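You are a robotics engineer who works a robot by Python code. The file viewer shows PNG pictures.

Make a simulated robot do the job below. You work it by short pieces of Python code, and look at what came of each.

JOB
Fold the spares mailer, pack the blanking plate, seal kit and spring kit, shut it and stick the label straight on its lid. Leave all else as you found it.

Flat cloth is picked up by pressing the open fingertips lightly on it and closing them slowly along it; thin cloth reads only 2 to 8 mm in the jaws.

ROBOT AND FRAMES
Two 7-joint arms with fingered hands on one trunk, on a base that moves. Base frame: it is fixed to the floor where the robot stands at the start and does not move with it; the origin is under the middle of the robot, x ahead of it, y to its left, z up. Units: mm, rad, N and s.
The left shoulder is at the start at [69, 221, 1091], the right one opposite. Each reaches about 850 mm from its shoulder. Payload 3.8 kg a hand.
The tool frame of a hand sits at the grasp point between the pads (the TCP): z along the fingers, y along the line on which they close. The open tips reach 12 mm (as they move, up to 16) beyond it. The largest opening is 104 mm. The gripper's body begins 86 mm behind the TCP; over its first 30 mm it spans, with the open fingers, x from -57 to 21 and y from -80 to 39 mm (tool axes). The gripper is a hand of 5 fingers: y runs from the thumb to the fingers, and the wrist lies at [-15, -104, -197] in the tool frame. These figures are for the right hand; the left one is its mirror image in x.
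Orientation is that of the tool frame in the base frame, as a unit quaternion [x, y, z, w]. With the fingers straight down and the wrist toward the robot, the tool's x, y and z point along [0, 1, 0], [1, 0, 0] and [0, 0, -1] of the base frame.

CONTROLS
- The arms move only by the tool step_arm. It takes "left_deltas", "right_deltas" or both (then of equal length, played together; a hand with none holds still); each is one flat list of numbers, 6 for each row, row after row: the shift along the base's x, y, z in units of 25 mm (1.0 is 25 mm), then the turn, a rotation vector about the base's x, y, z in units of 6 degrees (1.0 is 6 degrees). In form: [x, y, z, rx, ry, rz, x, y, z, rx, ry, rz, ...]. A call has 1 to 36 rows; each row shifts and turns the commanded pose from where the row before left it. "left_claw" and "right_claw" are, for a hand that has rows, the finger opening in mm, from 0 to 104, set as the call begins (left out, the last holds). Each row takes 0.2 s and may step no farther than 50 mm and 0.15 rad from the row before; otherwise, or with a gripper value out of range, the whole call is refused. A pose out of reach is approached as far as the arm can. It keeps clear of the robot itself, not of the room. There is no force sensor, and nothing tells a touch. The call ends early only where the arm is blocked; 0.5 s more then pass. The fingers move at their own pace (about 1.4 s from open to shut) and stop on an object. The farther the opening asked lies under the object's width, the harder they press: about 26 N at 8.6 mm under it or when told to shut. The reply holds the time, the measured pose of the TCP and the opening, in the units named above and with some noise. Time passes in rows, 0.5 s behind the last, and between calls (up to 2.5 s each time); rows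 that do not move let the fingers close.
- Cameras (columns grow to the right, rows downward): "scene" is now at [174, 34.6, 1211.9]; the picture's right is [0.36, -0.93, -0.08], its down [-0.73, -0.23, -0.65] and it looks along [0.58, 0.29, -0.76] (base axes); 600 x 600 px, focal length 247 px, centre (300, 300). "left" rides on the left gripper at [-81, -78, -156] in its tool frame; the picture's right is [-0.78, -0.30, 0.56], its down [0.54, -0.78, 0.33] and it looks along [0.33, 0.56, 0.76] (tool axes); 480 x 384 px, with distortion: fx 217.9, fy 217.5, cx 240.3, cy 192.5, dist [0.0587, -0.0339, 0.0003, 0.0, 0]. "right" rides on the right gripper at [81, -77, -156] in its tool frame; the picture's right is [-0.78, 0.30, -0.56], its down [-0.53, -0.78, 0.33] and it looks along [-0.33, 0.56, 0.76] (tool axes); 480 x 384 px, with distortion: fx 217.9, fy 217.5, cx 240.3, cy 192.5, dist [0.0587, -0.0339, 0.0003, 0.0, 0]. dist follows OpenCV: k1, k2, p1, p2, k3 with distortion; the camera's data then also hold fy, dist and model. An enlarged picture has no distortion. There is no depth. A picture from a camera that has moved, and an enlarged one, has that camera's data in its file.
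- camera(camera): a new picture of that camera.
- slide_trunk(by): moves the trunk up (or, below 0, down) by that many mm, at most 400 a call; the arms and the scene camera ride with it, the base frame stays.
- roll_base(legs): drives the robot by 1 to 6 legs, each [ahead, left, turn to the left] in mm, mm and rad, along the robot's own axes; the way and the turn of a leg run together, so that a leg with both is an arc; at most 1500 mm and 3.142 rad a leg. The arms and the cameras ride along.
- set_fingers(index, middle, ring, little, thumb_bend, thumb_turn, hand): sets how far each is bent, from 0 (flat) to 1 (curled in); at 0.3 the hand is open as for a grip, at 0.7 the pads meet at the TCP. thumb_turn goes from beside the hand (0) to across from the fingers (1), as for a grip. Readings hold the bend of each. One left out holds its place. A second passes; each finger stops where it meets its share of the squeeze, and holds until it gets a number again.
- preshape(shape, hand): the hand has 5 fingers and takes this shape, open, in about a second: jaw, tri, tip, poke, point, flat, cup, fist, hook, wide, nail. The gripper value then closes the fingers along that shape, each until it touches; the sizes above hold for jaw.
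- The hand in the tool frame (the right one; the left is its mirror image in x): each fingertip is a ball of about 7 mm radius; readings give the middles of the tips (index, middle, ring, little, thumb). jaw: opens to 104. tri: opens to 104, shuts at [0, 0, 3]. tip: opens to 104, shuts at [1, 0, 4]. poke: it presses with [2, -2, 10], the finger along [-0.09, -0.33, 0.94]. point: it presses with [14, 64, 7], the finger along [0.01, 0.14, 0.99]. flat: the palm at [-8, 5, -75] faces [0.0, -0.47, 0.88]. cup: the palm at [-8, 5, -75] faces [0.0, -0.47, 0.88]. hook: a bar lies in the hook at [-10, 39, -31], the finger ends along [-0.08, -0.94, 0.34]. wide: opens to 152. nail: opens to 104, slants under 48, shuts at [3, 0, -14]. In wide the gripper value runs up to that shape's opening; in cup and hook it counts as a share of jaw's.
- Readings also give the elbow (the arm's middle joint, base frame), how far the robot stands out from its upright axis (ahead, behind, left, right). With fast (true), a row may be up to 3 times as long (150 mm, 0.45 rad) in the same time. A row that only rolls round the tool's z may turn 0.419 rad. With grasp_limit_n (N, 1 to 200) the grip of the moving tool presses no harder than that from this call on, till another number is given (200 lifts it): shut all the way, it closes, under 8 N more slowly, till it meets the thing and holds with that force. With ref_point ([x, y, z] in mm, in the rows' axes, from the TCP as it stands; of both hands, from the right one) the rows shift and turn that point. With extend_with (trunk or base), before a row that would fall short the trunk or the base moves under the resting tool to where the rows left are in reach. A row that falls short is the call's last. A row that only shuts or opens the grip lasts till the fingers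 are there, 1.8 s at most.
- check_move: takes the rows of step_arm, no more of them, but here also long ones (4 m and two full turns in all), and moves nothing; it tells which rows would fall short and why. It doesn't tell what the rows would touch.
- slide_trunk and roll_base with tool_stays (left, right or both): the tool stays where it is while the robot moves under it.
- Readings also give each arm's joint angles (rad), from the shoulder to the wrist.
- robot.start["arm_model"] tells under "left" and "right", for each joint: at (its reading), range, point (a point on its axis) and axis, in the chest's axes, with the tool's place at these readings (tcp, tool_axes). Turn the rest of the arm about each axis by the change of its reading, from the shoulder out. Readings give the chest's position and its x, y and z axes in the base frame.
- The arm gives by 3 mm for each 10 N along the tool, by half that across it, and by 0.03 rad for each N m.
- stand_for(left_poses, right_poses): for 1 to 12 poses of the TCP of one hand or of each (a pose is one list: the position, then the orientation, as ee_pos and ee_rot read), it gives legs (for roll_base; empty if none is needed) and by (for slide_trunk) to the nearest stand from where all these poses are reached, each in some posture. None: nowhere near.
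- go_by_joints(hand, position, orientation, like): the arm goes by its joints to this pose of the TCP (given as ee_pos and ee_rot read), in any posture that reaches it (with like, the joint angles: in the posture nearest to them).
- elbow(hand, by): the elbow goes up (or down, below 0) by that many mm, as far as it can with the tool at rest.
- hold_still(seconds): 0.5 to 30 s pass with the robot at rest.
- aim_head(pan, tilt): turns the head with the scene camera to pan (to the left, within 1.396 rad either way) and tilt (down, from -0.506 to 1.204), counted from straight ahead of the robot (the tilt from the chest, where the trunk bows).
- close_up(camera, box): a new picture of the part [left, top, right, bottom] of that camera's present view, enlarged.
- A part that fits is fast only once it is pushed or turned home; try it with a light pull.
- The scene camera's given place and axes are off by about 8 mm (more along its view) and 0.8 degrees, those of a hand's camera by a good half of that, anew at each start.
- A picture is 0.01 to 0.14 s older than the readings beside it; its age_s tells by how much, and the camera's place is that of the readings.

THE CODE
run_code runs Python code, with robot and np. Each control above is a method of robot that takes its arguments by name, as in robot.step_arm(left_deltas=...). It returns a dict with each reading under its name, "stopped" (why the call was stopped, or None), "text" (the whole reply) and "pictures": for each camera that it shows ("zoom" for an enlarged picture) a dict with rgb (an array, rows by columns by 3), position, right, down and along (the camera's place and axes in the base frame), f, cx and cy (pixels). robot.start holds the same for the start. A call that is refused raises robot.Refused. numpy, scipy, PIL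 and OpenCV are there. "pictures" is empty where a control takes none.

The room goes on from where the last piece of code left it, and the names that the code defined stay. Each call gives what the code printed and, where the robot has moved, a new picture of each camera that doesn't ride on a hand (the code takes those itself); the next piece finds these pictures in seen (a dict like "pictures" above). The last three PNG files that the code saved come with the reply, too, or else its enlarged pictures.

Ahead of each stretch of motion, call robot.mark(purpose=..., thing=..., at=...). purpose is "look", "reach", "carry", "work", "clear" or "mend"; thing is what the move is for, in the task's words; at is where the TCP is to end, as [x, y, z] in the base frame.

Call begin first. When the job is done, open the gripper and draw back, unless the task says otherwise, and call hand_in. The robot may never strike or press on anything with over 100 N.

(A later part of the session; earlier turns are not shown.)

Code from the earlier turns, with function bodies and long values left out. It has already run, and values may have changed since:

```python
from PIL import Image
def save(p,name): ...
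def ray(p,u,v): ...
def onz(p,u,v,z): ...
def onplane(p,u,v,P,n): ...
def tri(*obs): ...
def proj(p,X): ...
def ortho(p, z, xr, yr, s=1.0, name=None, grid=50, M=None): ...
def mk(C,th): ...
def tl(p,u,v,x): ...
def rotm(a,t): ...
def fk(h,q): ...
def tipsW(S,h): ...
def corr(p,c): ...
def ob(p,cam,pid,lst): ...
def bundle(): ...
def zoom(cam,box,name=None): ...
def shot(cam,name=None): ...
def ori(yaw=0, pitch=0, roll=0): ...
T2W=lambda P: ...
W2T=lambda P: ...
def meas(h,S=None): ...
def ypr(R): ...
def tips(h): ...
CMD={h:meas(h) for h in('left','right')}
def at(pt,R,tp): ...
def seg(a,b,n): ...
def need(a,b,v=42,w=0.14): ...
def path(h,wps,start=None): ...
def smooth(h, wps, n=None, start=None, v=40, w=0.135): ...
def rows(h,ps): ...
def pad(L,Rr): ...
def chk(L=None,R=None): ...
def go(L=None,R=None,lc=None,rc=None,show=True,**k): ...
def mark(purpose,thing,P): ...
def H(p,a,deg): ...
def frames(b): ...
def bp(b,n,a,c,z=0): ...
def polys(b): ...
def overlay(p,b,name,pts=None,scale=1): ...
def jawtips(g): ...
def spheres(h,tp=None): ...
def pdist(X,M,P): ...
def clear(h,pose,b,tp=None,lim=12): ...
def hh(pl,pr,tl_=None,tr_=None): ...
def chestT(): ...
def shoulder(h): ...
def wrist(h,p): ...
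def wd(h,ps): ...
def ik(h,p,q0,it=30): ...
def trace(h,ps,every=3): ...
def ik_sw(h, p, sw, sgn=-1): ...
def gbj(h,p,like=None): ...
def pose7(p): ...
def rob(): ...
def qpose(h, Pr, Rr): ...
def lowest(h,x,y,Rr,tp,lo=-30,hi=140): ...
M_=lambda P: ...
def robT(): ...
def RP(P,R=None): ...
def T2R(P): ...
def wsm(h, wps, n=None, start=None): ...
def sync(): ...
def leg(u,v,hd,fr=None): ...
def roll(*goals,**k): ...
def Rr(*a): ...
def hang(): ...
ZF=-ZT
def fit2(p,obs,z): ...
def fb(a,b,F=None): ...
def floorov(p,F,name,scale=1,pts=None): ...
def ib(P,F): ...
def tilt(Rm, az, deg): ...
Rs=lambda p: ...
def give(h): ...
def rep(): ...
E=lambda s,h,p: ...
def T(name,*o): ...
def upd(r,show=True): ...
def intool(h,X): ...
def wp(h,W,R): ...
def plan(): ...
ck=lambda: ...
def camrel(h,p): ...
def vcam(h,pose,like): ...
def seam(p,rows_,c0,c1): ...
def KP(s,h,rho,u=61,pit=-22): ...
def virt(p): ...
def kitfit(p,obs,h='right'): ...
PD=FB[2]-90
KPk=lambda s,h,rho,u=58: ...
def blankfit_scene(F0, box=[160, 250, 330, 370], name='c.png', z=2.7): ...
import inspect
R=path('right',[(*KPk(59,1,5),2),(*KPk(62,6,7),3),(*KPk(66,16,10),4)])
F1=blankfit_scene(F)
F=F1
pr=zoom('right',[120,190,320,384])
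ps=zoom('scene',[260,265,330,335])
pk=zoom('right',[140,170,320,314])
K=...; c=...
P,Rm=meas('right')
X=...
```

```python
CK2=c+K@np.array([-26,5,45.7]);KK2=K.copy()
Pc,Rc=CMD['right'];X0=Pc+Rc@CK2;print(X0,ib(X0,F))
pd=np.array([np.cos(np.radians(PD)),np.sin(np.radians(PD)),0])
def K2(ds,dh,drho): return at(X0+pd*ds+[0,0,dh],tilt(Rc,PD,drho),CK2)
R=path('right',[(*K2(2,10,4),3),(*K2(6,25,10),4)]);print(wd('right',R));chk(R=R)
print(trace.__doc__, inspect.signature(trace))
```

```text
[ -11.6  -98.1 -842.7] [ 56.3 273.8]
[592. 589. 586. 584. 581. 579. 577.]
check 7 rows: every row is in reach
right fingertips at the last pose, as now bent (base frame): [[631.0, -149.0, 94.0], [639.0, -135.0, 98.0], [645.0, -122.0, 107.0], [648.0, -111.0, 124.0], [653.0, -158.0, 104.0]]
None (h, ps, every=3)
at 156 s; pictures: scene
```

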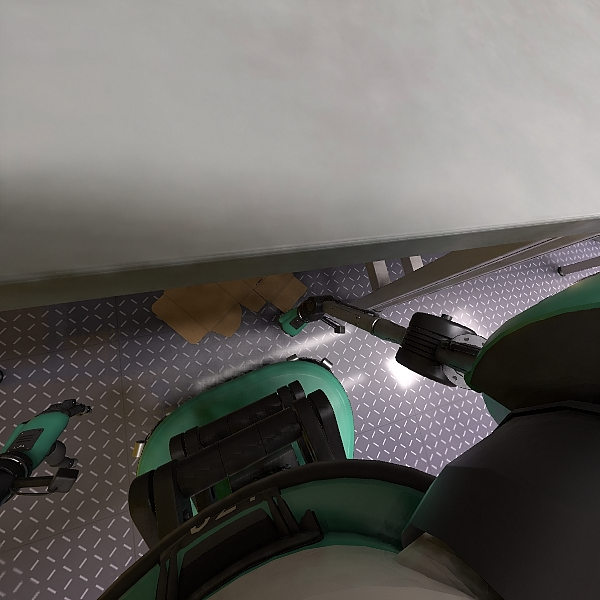

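```python
mark('mend','fallen mailer blank',R[-1][0])
go(R=R)
pr=zoom('right',[120,190,320,384]);floorov(pr,F,'a.png',2)
ps=zoom('scene',[230,250,330,350]);floorov(ps,F,'b.png',1.5)
pk=zoom('right',[140,170,320,314]);Image.fromarray(np.asarray(pk['rgb'])).resize((1200,960),Image.BICUBIC).save('c.png')
```

```text
t 158.0 stopped None
  left [-235.8  454.9 -579.5] [ -5.  -19.7  -0.2] err [-1.3  2.4  0.3] grip 80.1 elbow [-457.  554. -107.] q [-31 104 -30 191  25 -49  60]
  right [ -59.7  -99.7 -748.9] [124.9 -20.2 -20.5] err [-0.3  0.9 -1.7] grip 10.1 elbow [-230. -231. -247.] q [  39   50  -70   97  135  -44 -256]
at 158 s; pictures: scene, a.png, b.png, c.png
```

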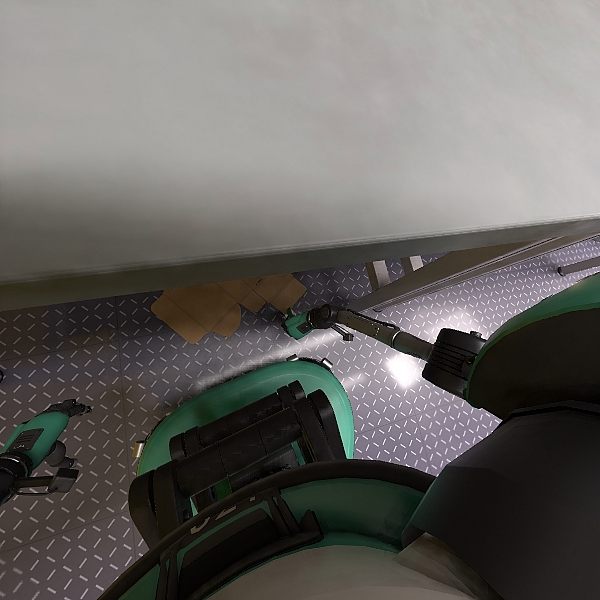

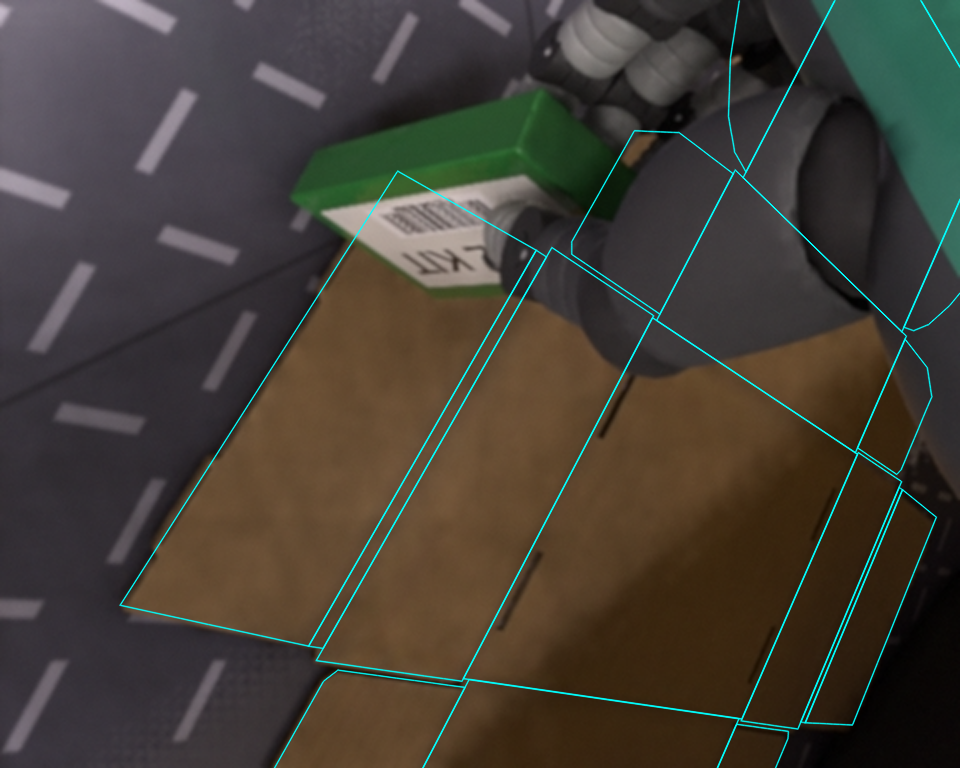

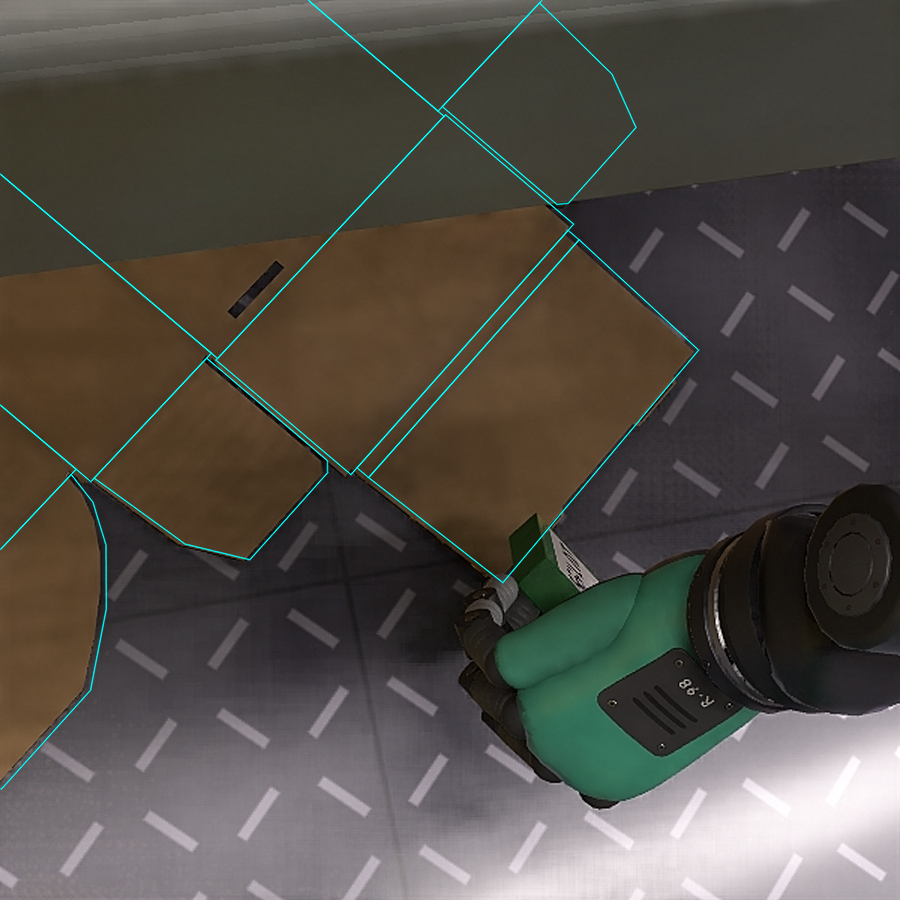

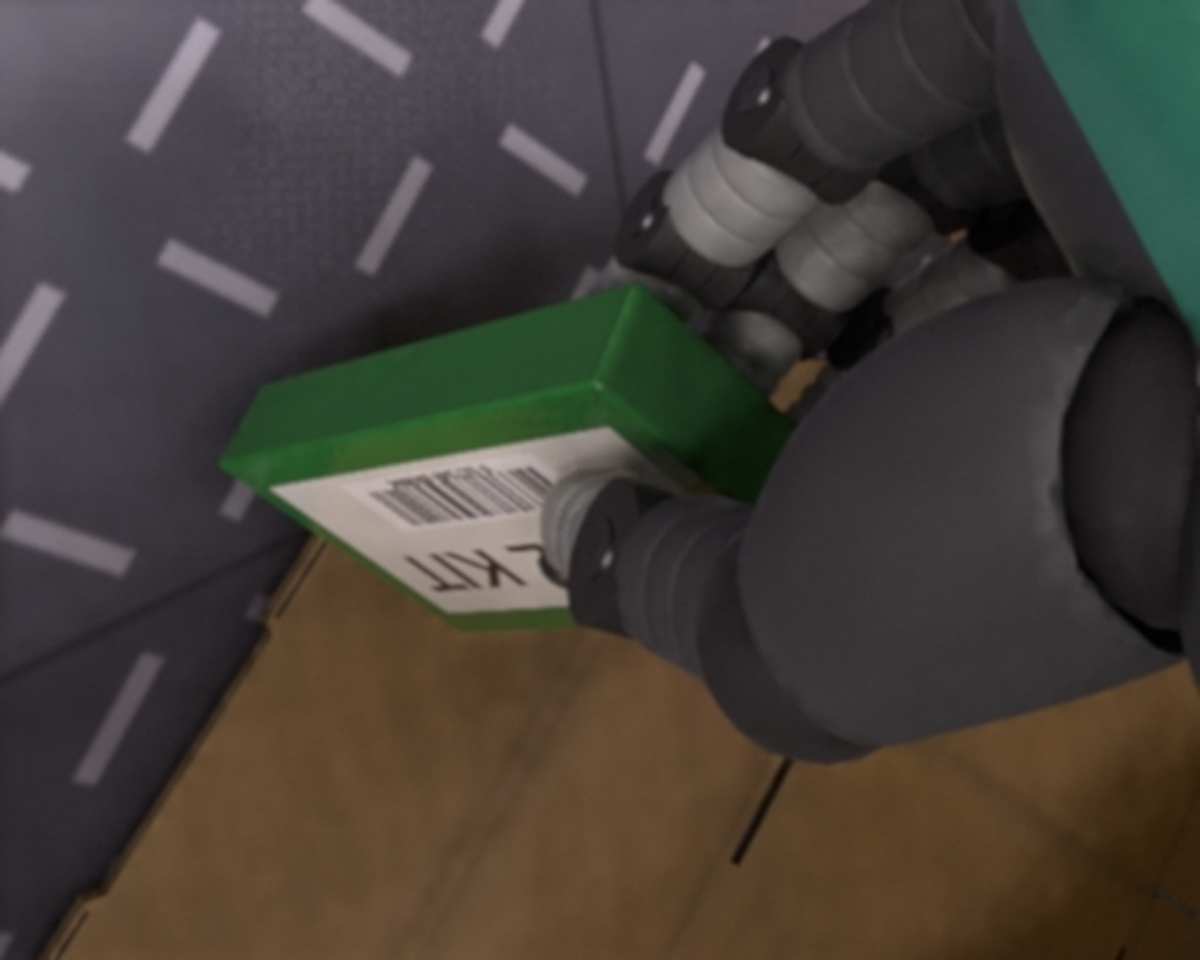

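```python
F=blankfit_scene(F)
c,K,Tk=kitfit(pk,[((1,-1,1),220/2.5,466/2.5),((1,-1,-1),598/2.5,385/2.5),((1,1,-1),638/2.5,283/2.5),((1,1,1),263/2.5,386/2.5),((-1,-1,1),457/2.5,631/2.5)])
P,Rm=meas('right')
for a,b in [(-1,-1),(-1,1),(1,-1),(1,1)]:
    X=P+Rm@(c+K@np.array([a*26,b*7.5,45.7]));print(a,b,ib(X,F),X[2]-ZF)
pts=[P+Rm@(c+K@np.array([a*26,b*7.5,cc*45.7])) for a in(-1,1) for b in(-1,1) for cc in(-1,1)]
ps=zoom('scene',[270,295,310,335]);floorov(ps,F,'b.png',1.5,np.array(pts))
X=T('kitcorner',(pk,457/2.5,631/2.5),(zoom('scene',[230,250,330,350]),538/1.5,513/1.5));print(Rm.T@(X-P), c+K@np.array([-26,-7.5,45.7]))
```

```text
blank [235.6  32.2 128.8] 42 0.5 far corner [493.  149.2]
kit [-4.3 -2.5 35.8] [ 1.9 10.   3.2] T 15.3 [ 0.3  1.1 -0.1 -0.5  0.6 -0.9  1.2  1.1 -1.3 -2.1 -2.3  2.4  0.3]
-1 -1 [ 41.9 265.6] 37.36894021802334
-1 1 [ 55.8 263.7] 31.950608526949964
1 -1 [ 45.  316.5] 27.45309707106958
1 1 [ 58.8 314.6] 22.034765379996315
kitcorner [   1.7 -101.4 -810.7] [0.9, 0.9]
[-21.7 -12.9  83.5] [-21.5 -12.8  85. ]
at 158 s; pictures: c.png, b.png
```

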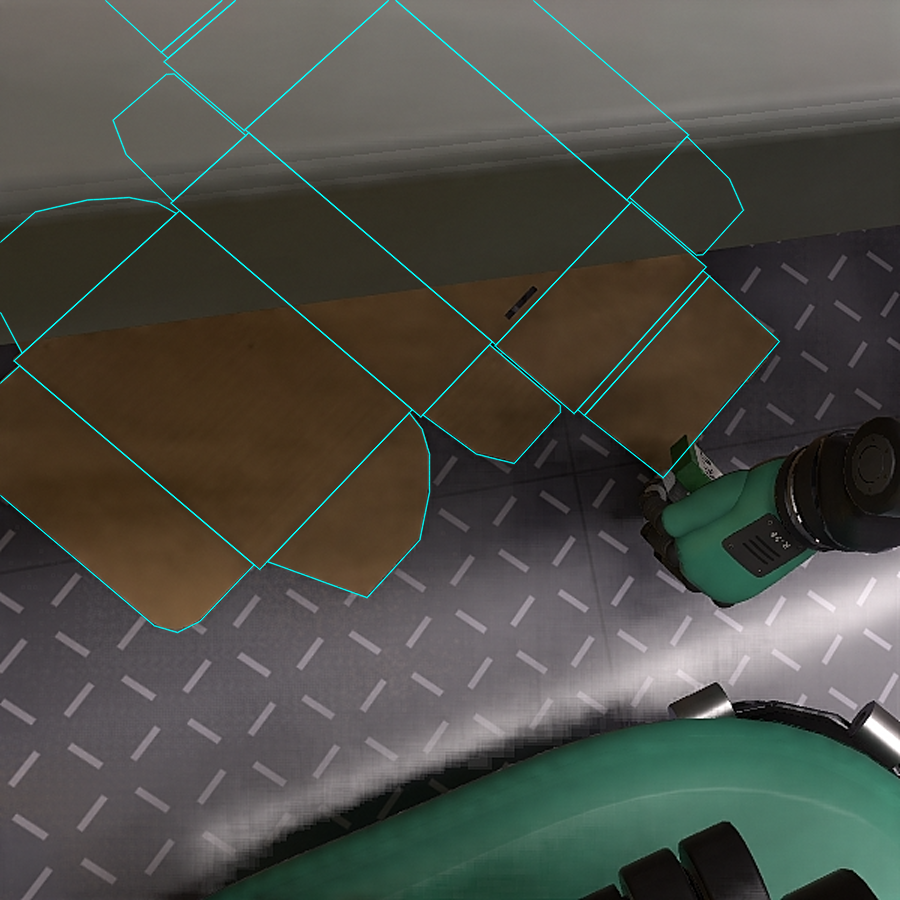

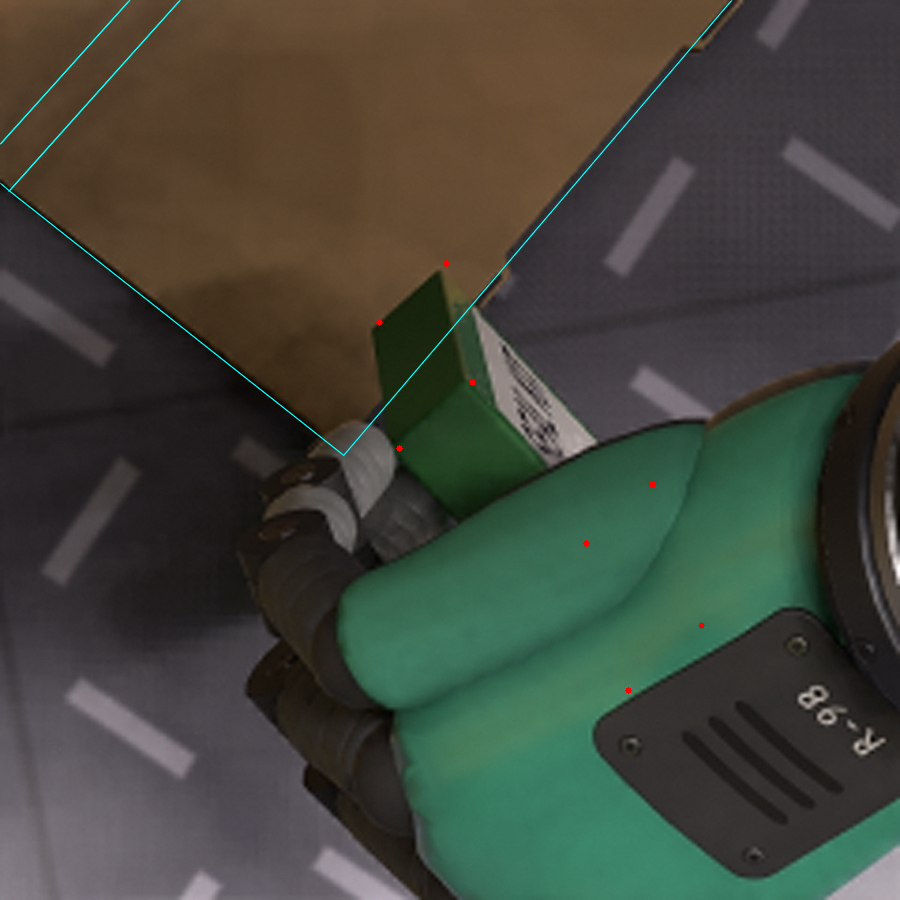

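```python
c0,K0,_=kitfit(pk,[((1,-1,1),244/2.5,498/2.5),((1,-1,-1),588/2.5,364/2.5),((1,1,-1),618/2.5,269/2.5),((1,1,1),286/2.5,423/2.5),((-1,-1,1),480/2.5,666/2.5)])
P0=np.array([-56,-98,-777.3]);Rm0=ori(131.3,-20.5,-2.4)
for a,b in [(-1,-1),(-1,1),(1,-1),(1,1)]:
    X=P0+Rm0@(c0+K0@np.array([a*26,b*7.5,45.7]));print(a,b,ib(X,(236.5,29.3,129.2)),X[2]-ZF)
CK3=c+K@np.array([-26,7.5,45.7]);K3=K.copy()
def Kp(b,h,rho,u=50,pit=-22):
    Rk_=tilt(ori(F[2],pit),F[2]-90,rho);return at([*fb(u,b,F),ZF+h],Rk_@K3.T,CK3)
for w in [(277,-4,0),(270.5,-4,0),(270,4,8),(269,12,16),(267,24,22),(262,41,27),(254,61,30)]:
    P_=Kp(*w);print(w,wd('right',[P_]),wrist('right',P_).round(),ypr(P_[1]))
```

```text
kit [-7.1 -3.4 36.5] [4.7 4.9 5.4] T 14.8 [-0.6  0.7 -1.9 -0.8  2.5 -0.   0.1  0.7  0.3 -1.4 -1.2  2.6 -0.2]
-1 -1 [ 42.8 273.9] 1.2189894114661683
-1 1 [ 56.4 273. ] -5.146692692743841
1 -1 [ 46.4 325.8] 1.3709891716780476
1 1 [ 59.9 324.9] -4.994692932531848
(277, -4, 0) [608.] [ -47. -138. -555.] [132.3 -20.3  -8.7]
(270.5, -4, 0) [609.] [ -42. -134. -555.] [132.3 -20.3  -8.7]
(270, 4, 8) [603.] [ -73. -160. -557.] [129.3 -20.6 -17.3]
(269, 12, 16) [606.] [-103. -184. -565.] [126.3 -20.5 -25.8]
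(267, 24, 22) [607.] [-123. -200. -568.] [124.1 -20.1 -32.2]
(262, 41, 27) [604.] [-136. -210. -565.] [122.3 -19.6 -37.5]
(254, 61, 30) [594.] [-140. -213. -555.] [121.3 -19.3 -40.6]
at 158 s; pictures: none, as the robot has not moved
```

```python
R=smooth('right',[Kp(276,20,6),Kp(279,4,1)],5);R+=path('right',[(*Kp(277,-4,0),3),(*Kp(270,-4.2,0.5),3)],R[-1])
print(wd('right',R));chk(R=R)
mark('mend','fallen mailer blank',R[-1][0])
go(R=R)
pk=zoom('right',[140,170,320,314]);Image.fromarray(np.asarray(pk['rgb'])).resize((1200,960),Image.BICUBIC).save('a.png')
F2=blankfit_scene(F)
P,Rm=meas('right');X=P+Rm@CK3;print(ib(X,F2),X[2]-ZF)
```

```text
[579. 583. 587. 592. 599. 602. 605. 608. 608. 609. 609.]
check 11 rows: every row is in reach
right fingertips at the last pose, as now bent (base frame): [[639.0, -150.0, 63.0], [648.0, -135.0, 66.0], [654.0, -121.0, 72.0], [657.0, -107.0, 86.0], [663.0, -156.0, 74.0]]
t 160.6 stopped None
  left [-236.   455.  -579.7] [ -5.  -19.7  -0.2] err [-1.5  2.5  0.1] grip 80.1 elbow [-457.  554. -107.] q [-31 104 -30 191  25 -49  60]
  right [ -53.4 -103.4 -775.4] [132.3 -20.3  -8.7] err [-3.1 -0.7  1.8] grip 10.2 elbow [-184. -177. -258.] q [  61   35  -78   63  124  -58 -249]
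blank [235.6  32.6 128.9] 42 0.37 far corner [492.9 150. ]
[ 51.5 273.8] -2.7691961674782988
at 161 s; pictures: scene, a.png, c.png
```

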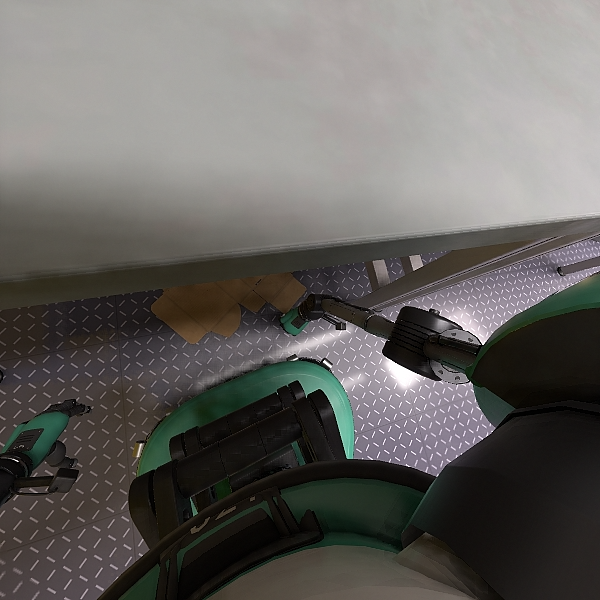

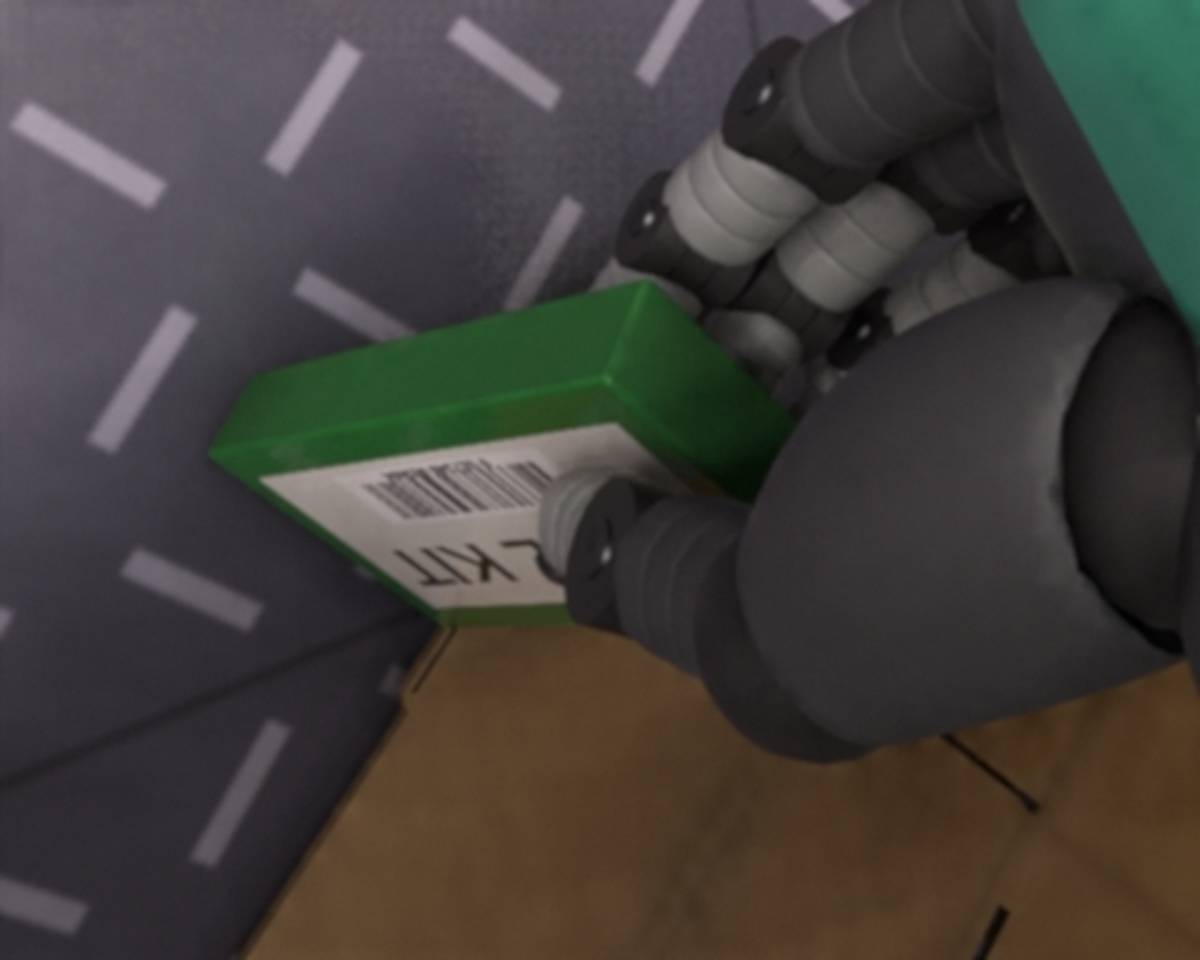

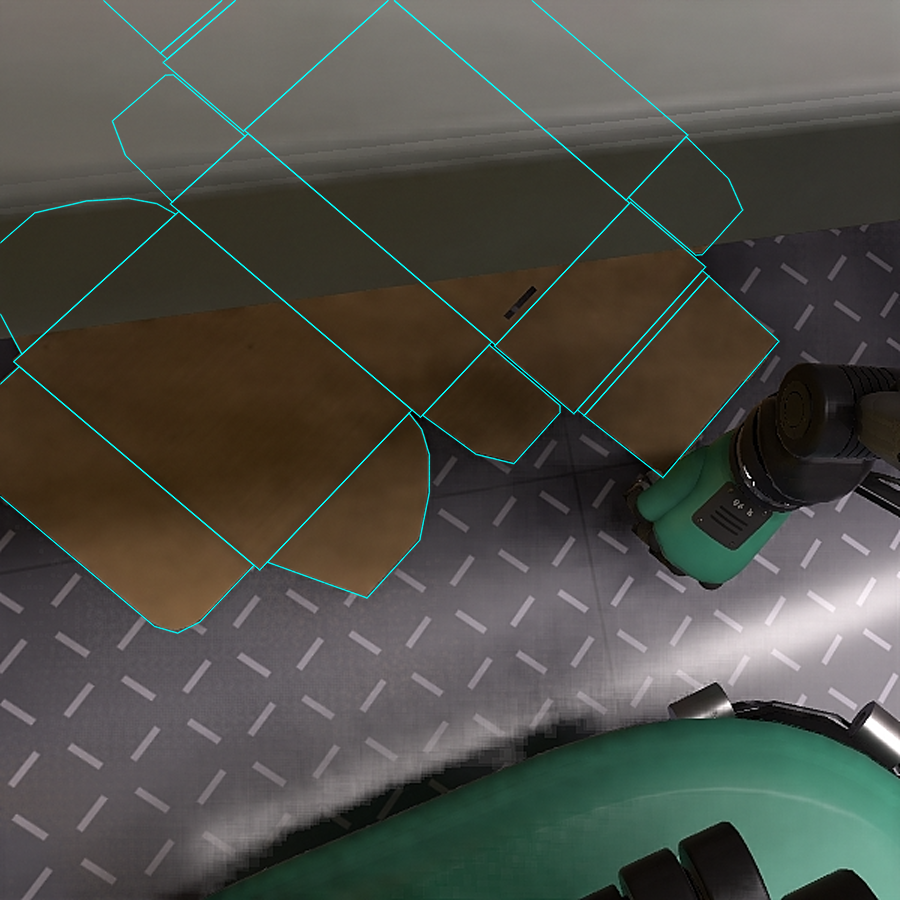

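```python
F=F2
R=path('right',[(*Kp(274,-2,0.5,57),2),(*Kp(269.5,-2.5,1,57),3),(*Kp(269.3,4.5,8.5,57),1),(*Kp(268.3,13,16,57),1),(*Kp(266,25,22,57),1),(*Kp(261,42,27,57),1),(*Kp(256,55,30,57),1)])
print(len(R),wd('right',R));chk(R=R)
mark('mend','fallen mailer blank',R[-1][0])
go(R=R)
pr=shot('right');floorov(pr,F,'a.png',2)
ps=zoom('scene',[140,230,340,380]);floorov(ps,F,'b.png',1.5)
pl=zoom('left',[200,0,440,192]);floorov(pl,F,'c.png',2)
```

```text
10 [607. 605. 606. 606. 607. 602. 604. 605. 602. 599.]
check 10 rows: right hand would fall short: row 8, 9, 10 (row 8: joint 7 at its end (1 is at the shoulder); short by 6.0 mm and 0.105 rad; another posture of the arm reaches the last pose; with extend_with the robot looks for a place from which the rows are in reach)
right fingertips at the last pose, as now bent (base frame): [[626.0, -158.0, 93.0], [633.0, -146.0, 103.0], [636.0, -136.0, 116.0], [635.0, -129.0, 135.0], [647.0, -169.0, 105.0]]
t 162.6 stopped None
  left [-235.7  455.  -579.4] [ -5.  -19.7  -0.2] err [-1.1  2.5  0.4] grip 80.1 elbow [-457.  554. -107.] q [-31 104 -30 191  25 -49  60]
  right [ -67.4 -104.9 -773. ] [127.4 -20.4 -22.4] err [  1.7   4.1 -26.8] grip 10.1 elbow [-225. -193. -259.] q [  44   37  -59   72  155  -48 -299]
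at 163 s; pictures: scene, a.png, b.png, c.png
```

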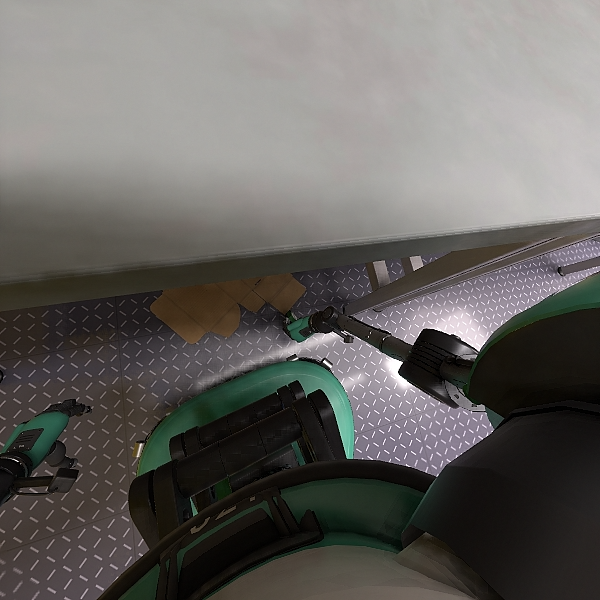

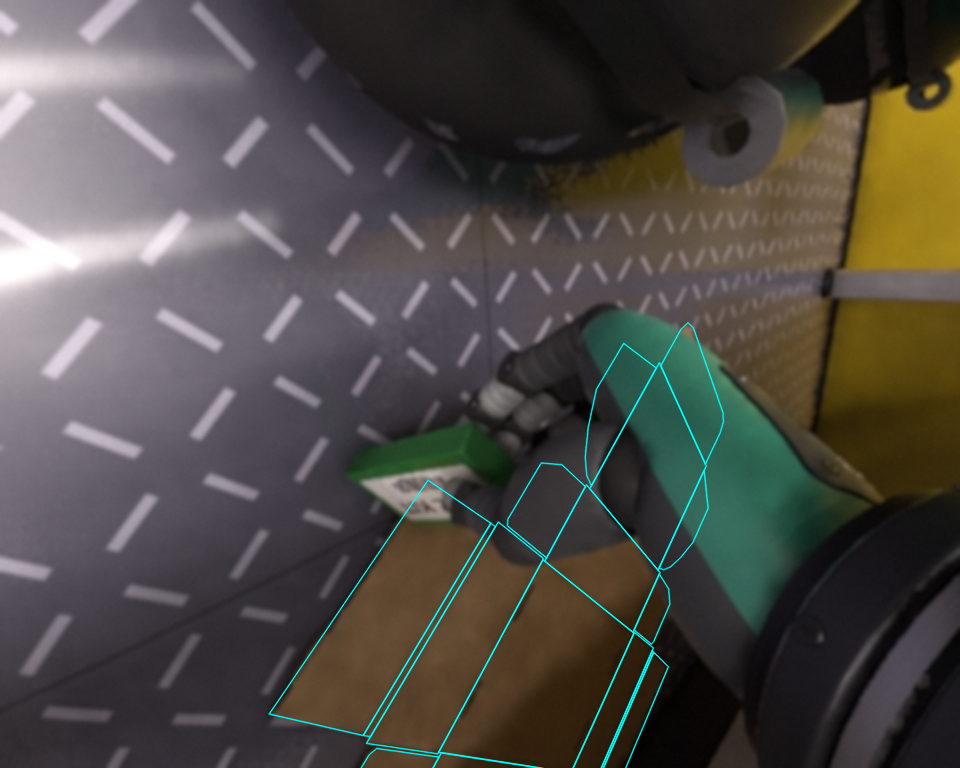

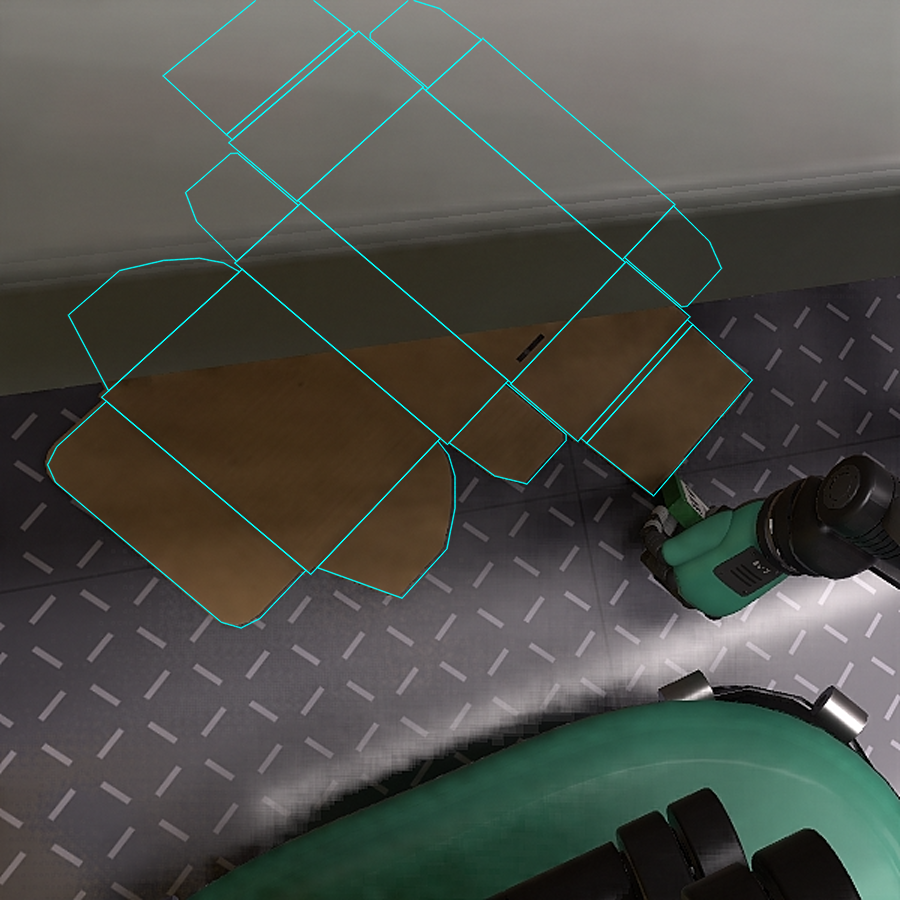

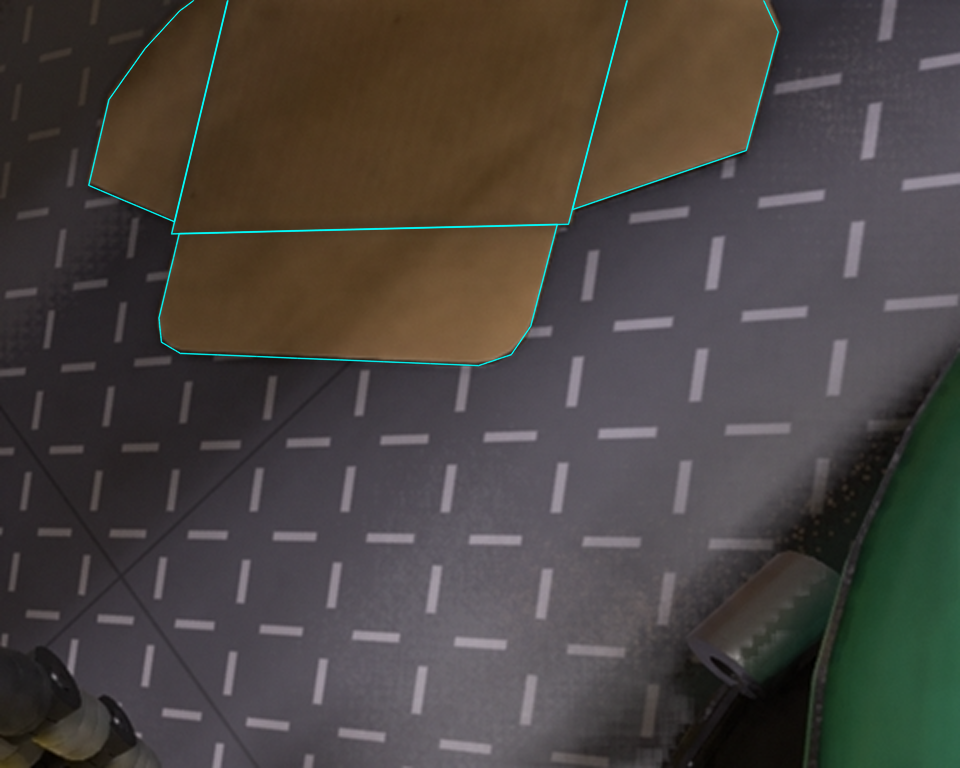

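```python
P,Rm=meas('right');X=P+Rm@CK3;print(ib(X,F),X[2]-ZF)
pk=zoom('right',[140,170,320,314]);Image.fromarray(np.asarray(pk['rgb'])).resize((1200,960),Image.BICUBIC).save('a.png')
F2=blankfit_scene(F)
```

```text
[ 59.2 269.5] 9.632783128801407
blank [235.3  33.9 128.6] 42 0.46 far corner [493.  150.3]
at 163 s; pictures: a.png, c.png
```

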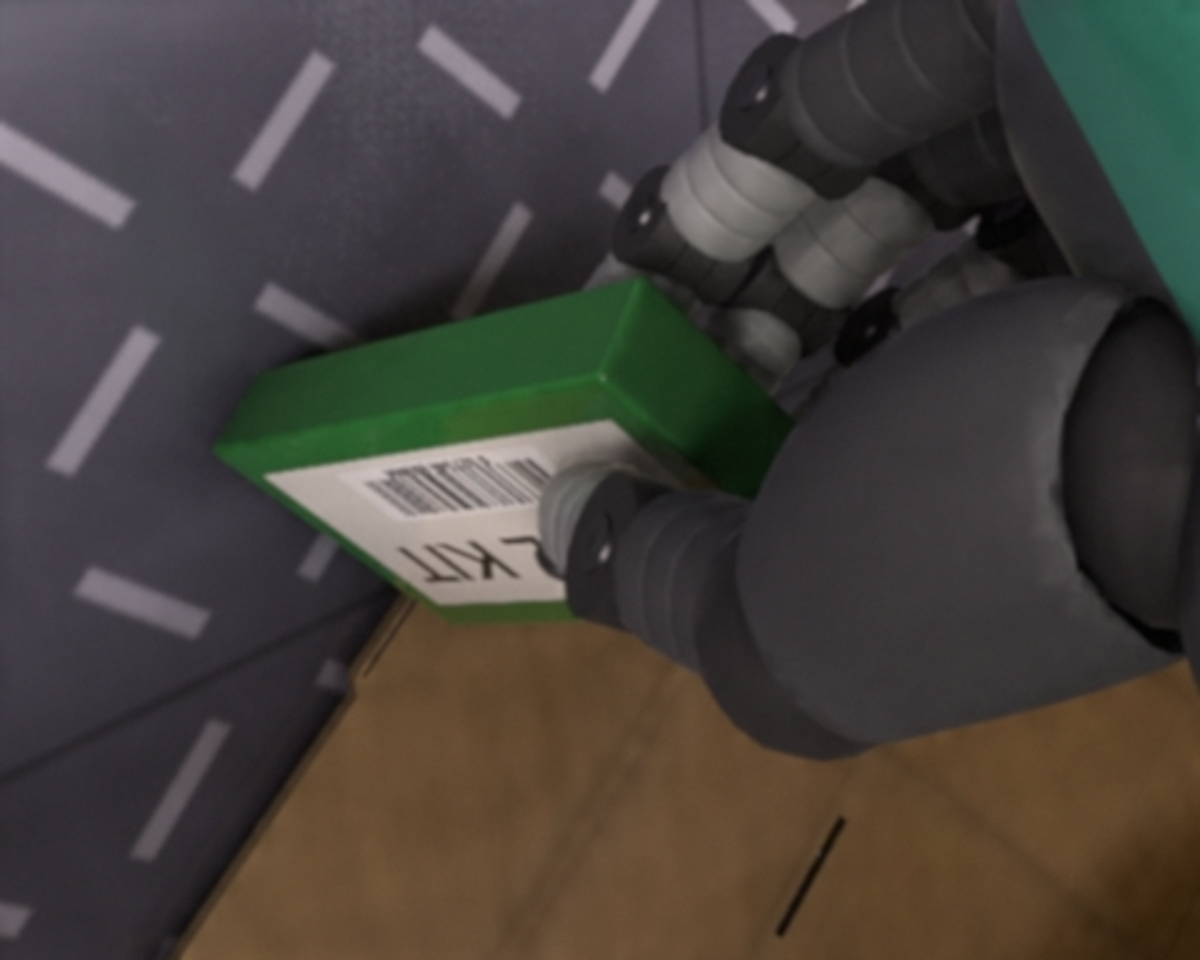

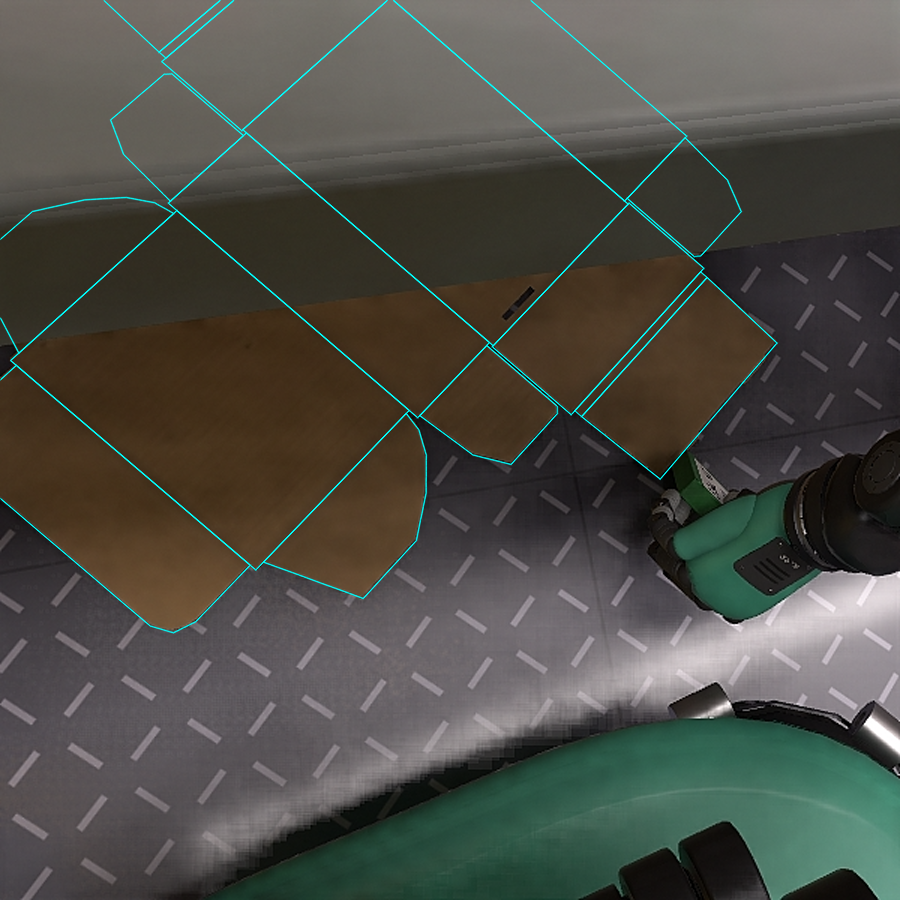

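```python
F=F2;sync()
def ok(L=None,R=None):
    r=chk(L,R)
    if 'every row is in reach' not in r['text']: raise RuntimeError('not in reach')
c,K,Tk=kitfit(pk,[((1,-1,1),215/2.5,451/2.5),((1,-1,-1),603/2.5,377/2.5),((1,1,-1),641/2.5,277/2.5),((1,1,1),256/2.5,374/2.5),((-1,-1,1),448/2.5,623/2.5)])
CK3=c+K@np.array([-26,7.5,45.7]);K3=K.copy();print(CK3)
pk_free=pk
R=path('right',[(*Kp(279,6,4,60),3),(*Kp(278,-1,1,60),3),(*Kp(274,-2,1,60),2),(*Kp(269,-2.3,1.5,60),3)])
print(wd('right',R));ok(R=R)
mark('mend','fallen mailer blank',R[-1][0])
go(R=R)
pk=zoom('right',[140,170,320,314]);Image.fromarray(np.asarray(pk['rgb'])).resize((1200,960),Image.BICUBIC).save('a.png')
F2=blankfit_scene(F)
P,Rm=meas('right');X=P+Rm@CK3;print(ib(X,F2),X[2]-ZF)
```

```text
kit [-2.1 -2.3 35.6] [ 1.8 11.2  4. ] T 14.8 [-0.3  1.3 -0.6 -0.7  1.1 -0.6  1.6  1.2 -1.2 -2.3 -2.2  2.3 -0.2]
[-19.    2.2  85.7]
[599. 597. 596. 598. 600. 602. 603. 604. 604. 605. 605.]
check 11 rows: every row is in reach
right fingertips at the last pose, as now bent (base frame): [[633.0, -142.0, 64.0], [641.0, -127.0, 67.0], [646.0, -112.0, 74.0], [649.0, -99.0, 89.0], [655.0, -148.0, 75.0]]
t 165.1 stopped None
  left [-235.9  454.9 -579.5] [ -5.  -19.7  -0.2] err [-0.2 -0.  -0.1] grip 80.1 elbow [-457.  554. -107.] q [-31 104 -30 191  25 -49  60]
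  right [ -57.8  -92.4 -776.2] [132.5 -20.8 -11.5] err [-1.7 -0.8 -0.3] grip 10.3 elbow [-188. -181. -260.] q [  59   36  -82   68  126  -53 -250]
blank [235.3  34.2 128.6] 42 0.44 far corner [493.1 150.5]
[ 60.2 270.6] -2.4573566485042875
at 165 s; pictures: scene, a.png, c.png
```

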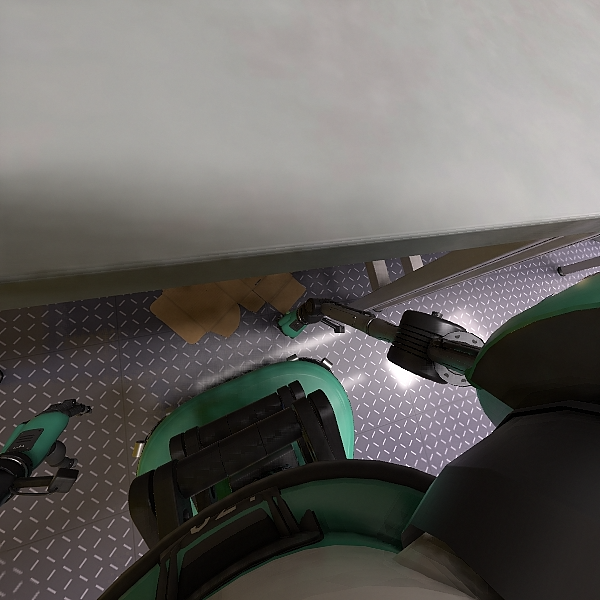

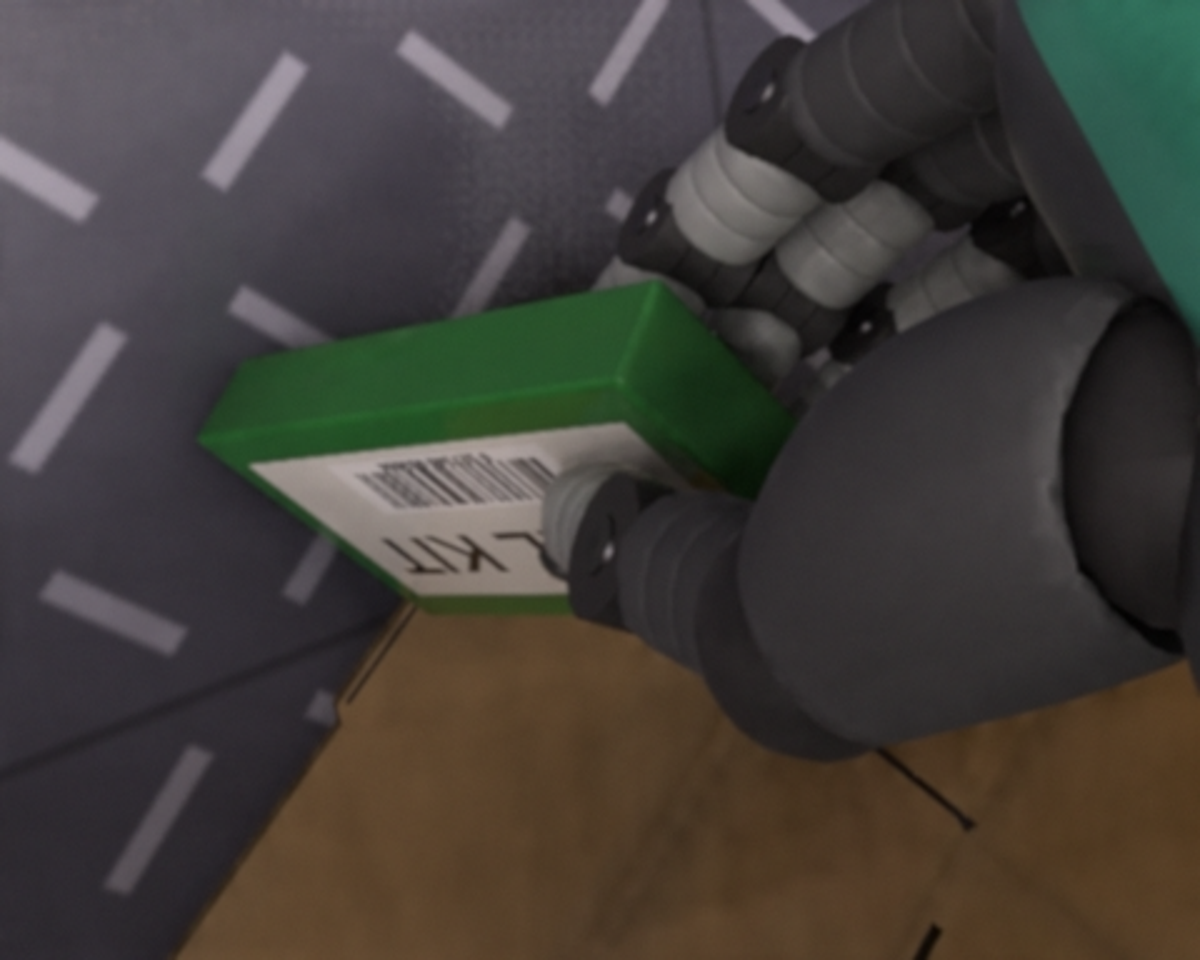

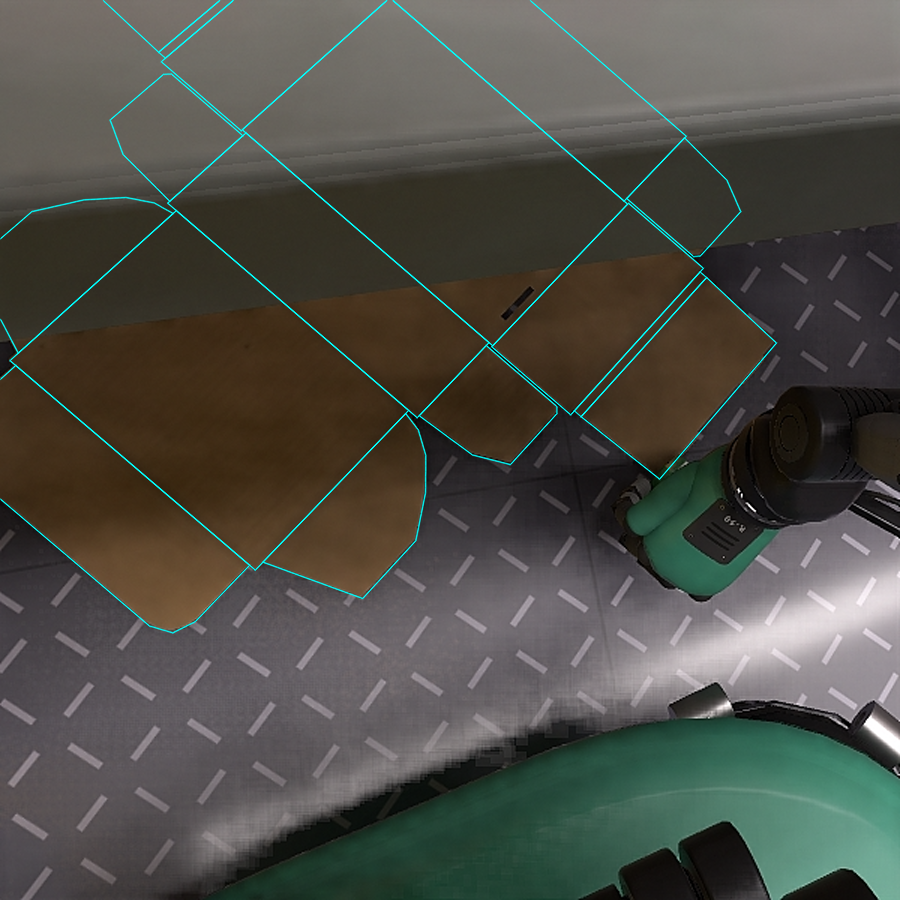

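```python
def arc(ht,u=60):
    a=ht**2/210+.1*ht;return Kp(268.5-a,ht-3,2+.5*a,u)
R=path('right',[(*Kp(268.5,-6,1.5,60),3)]+[(*arc(x),1) for x in (0,6,14,24,35,47,59,70)])
print(len(R),wd('right',R));ok(R=R)
mark('mend','fallen mailer blank',R[-1][0])
go(R=R)
pr=shot('right');floorov(pr,F,'a.png',2)
ps=zoom('scene',[140,230,340,380]);floorov(ps,F,'b.png',1.5)
pl=zoom('left',[200,0,440,192]);floorov(pl,F,'c.png',2)
```

```text
11 [607. 608. 609. 606. 601. 593. 585. 576. 567. 560. 556.]
check 11 rows: every row is in reach
right fingertips at the last pose, as now bent (base frame): [[640.0, -130.0, 120.0], [647.0, -116.0, 127.0], [651.0, -104.0, 137.0], [652.0, -94.0, 155.0], [661.0, -138.0, 132.0]]
t 167.8 stopped None
  left [-235.8  454.9 -579.5] [ -5.  -19.7  -0.2] err [-0.1 -0.1 -0.1] grip 80.1 elbow [-457.  554. -107.] q [-31 104 -30 191  25 -49  60]
  right [ -45.6  -84.9 -720.2] [126.8 -21.2 -28.2] err [ 1.4 -0.5 -0.8] grip 10.2 elbow [-238. -250. -233.] q [  34   58  -73  113  145  -38 -268]
at 168 s; pictures: scene, a.png, b.png, c.png
```

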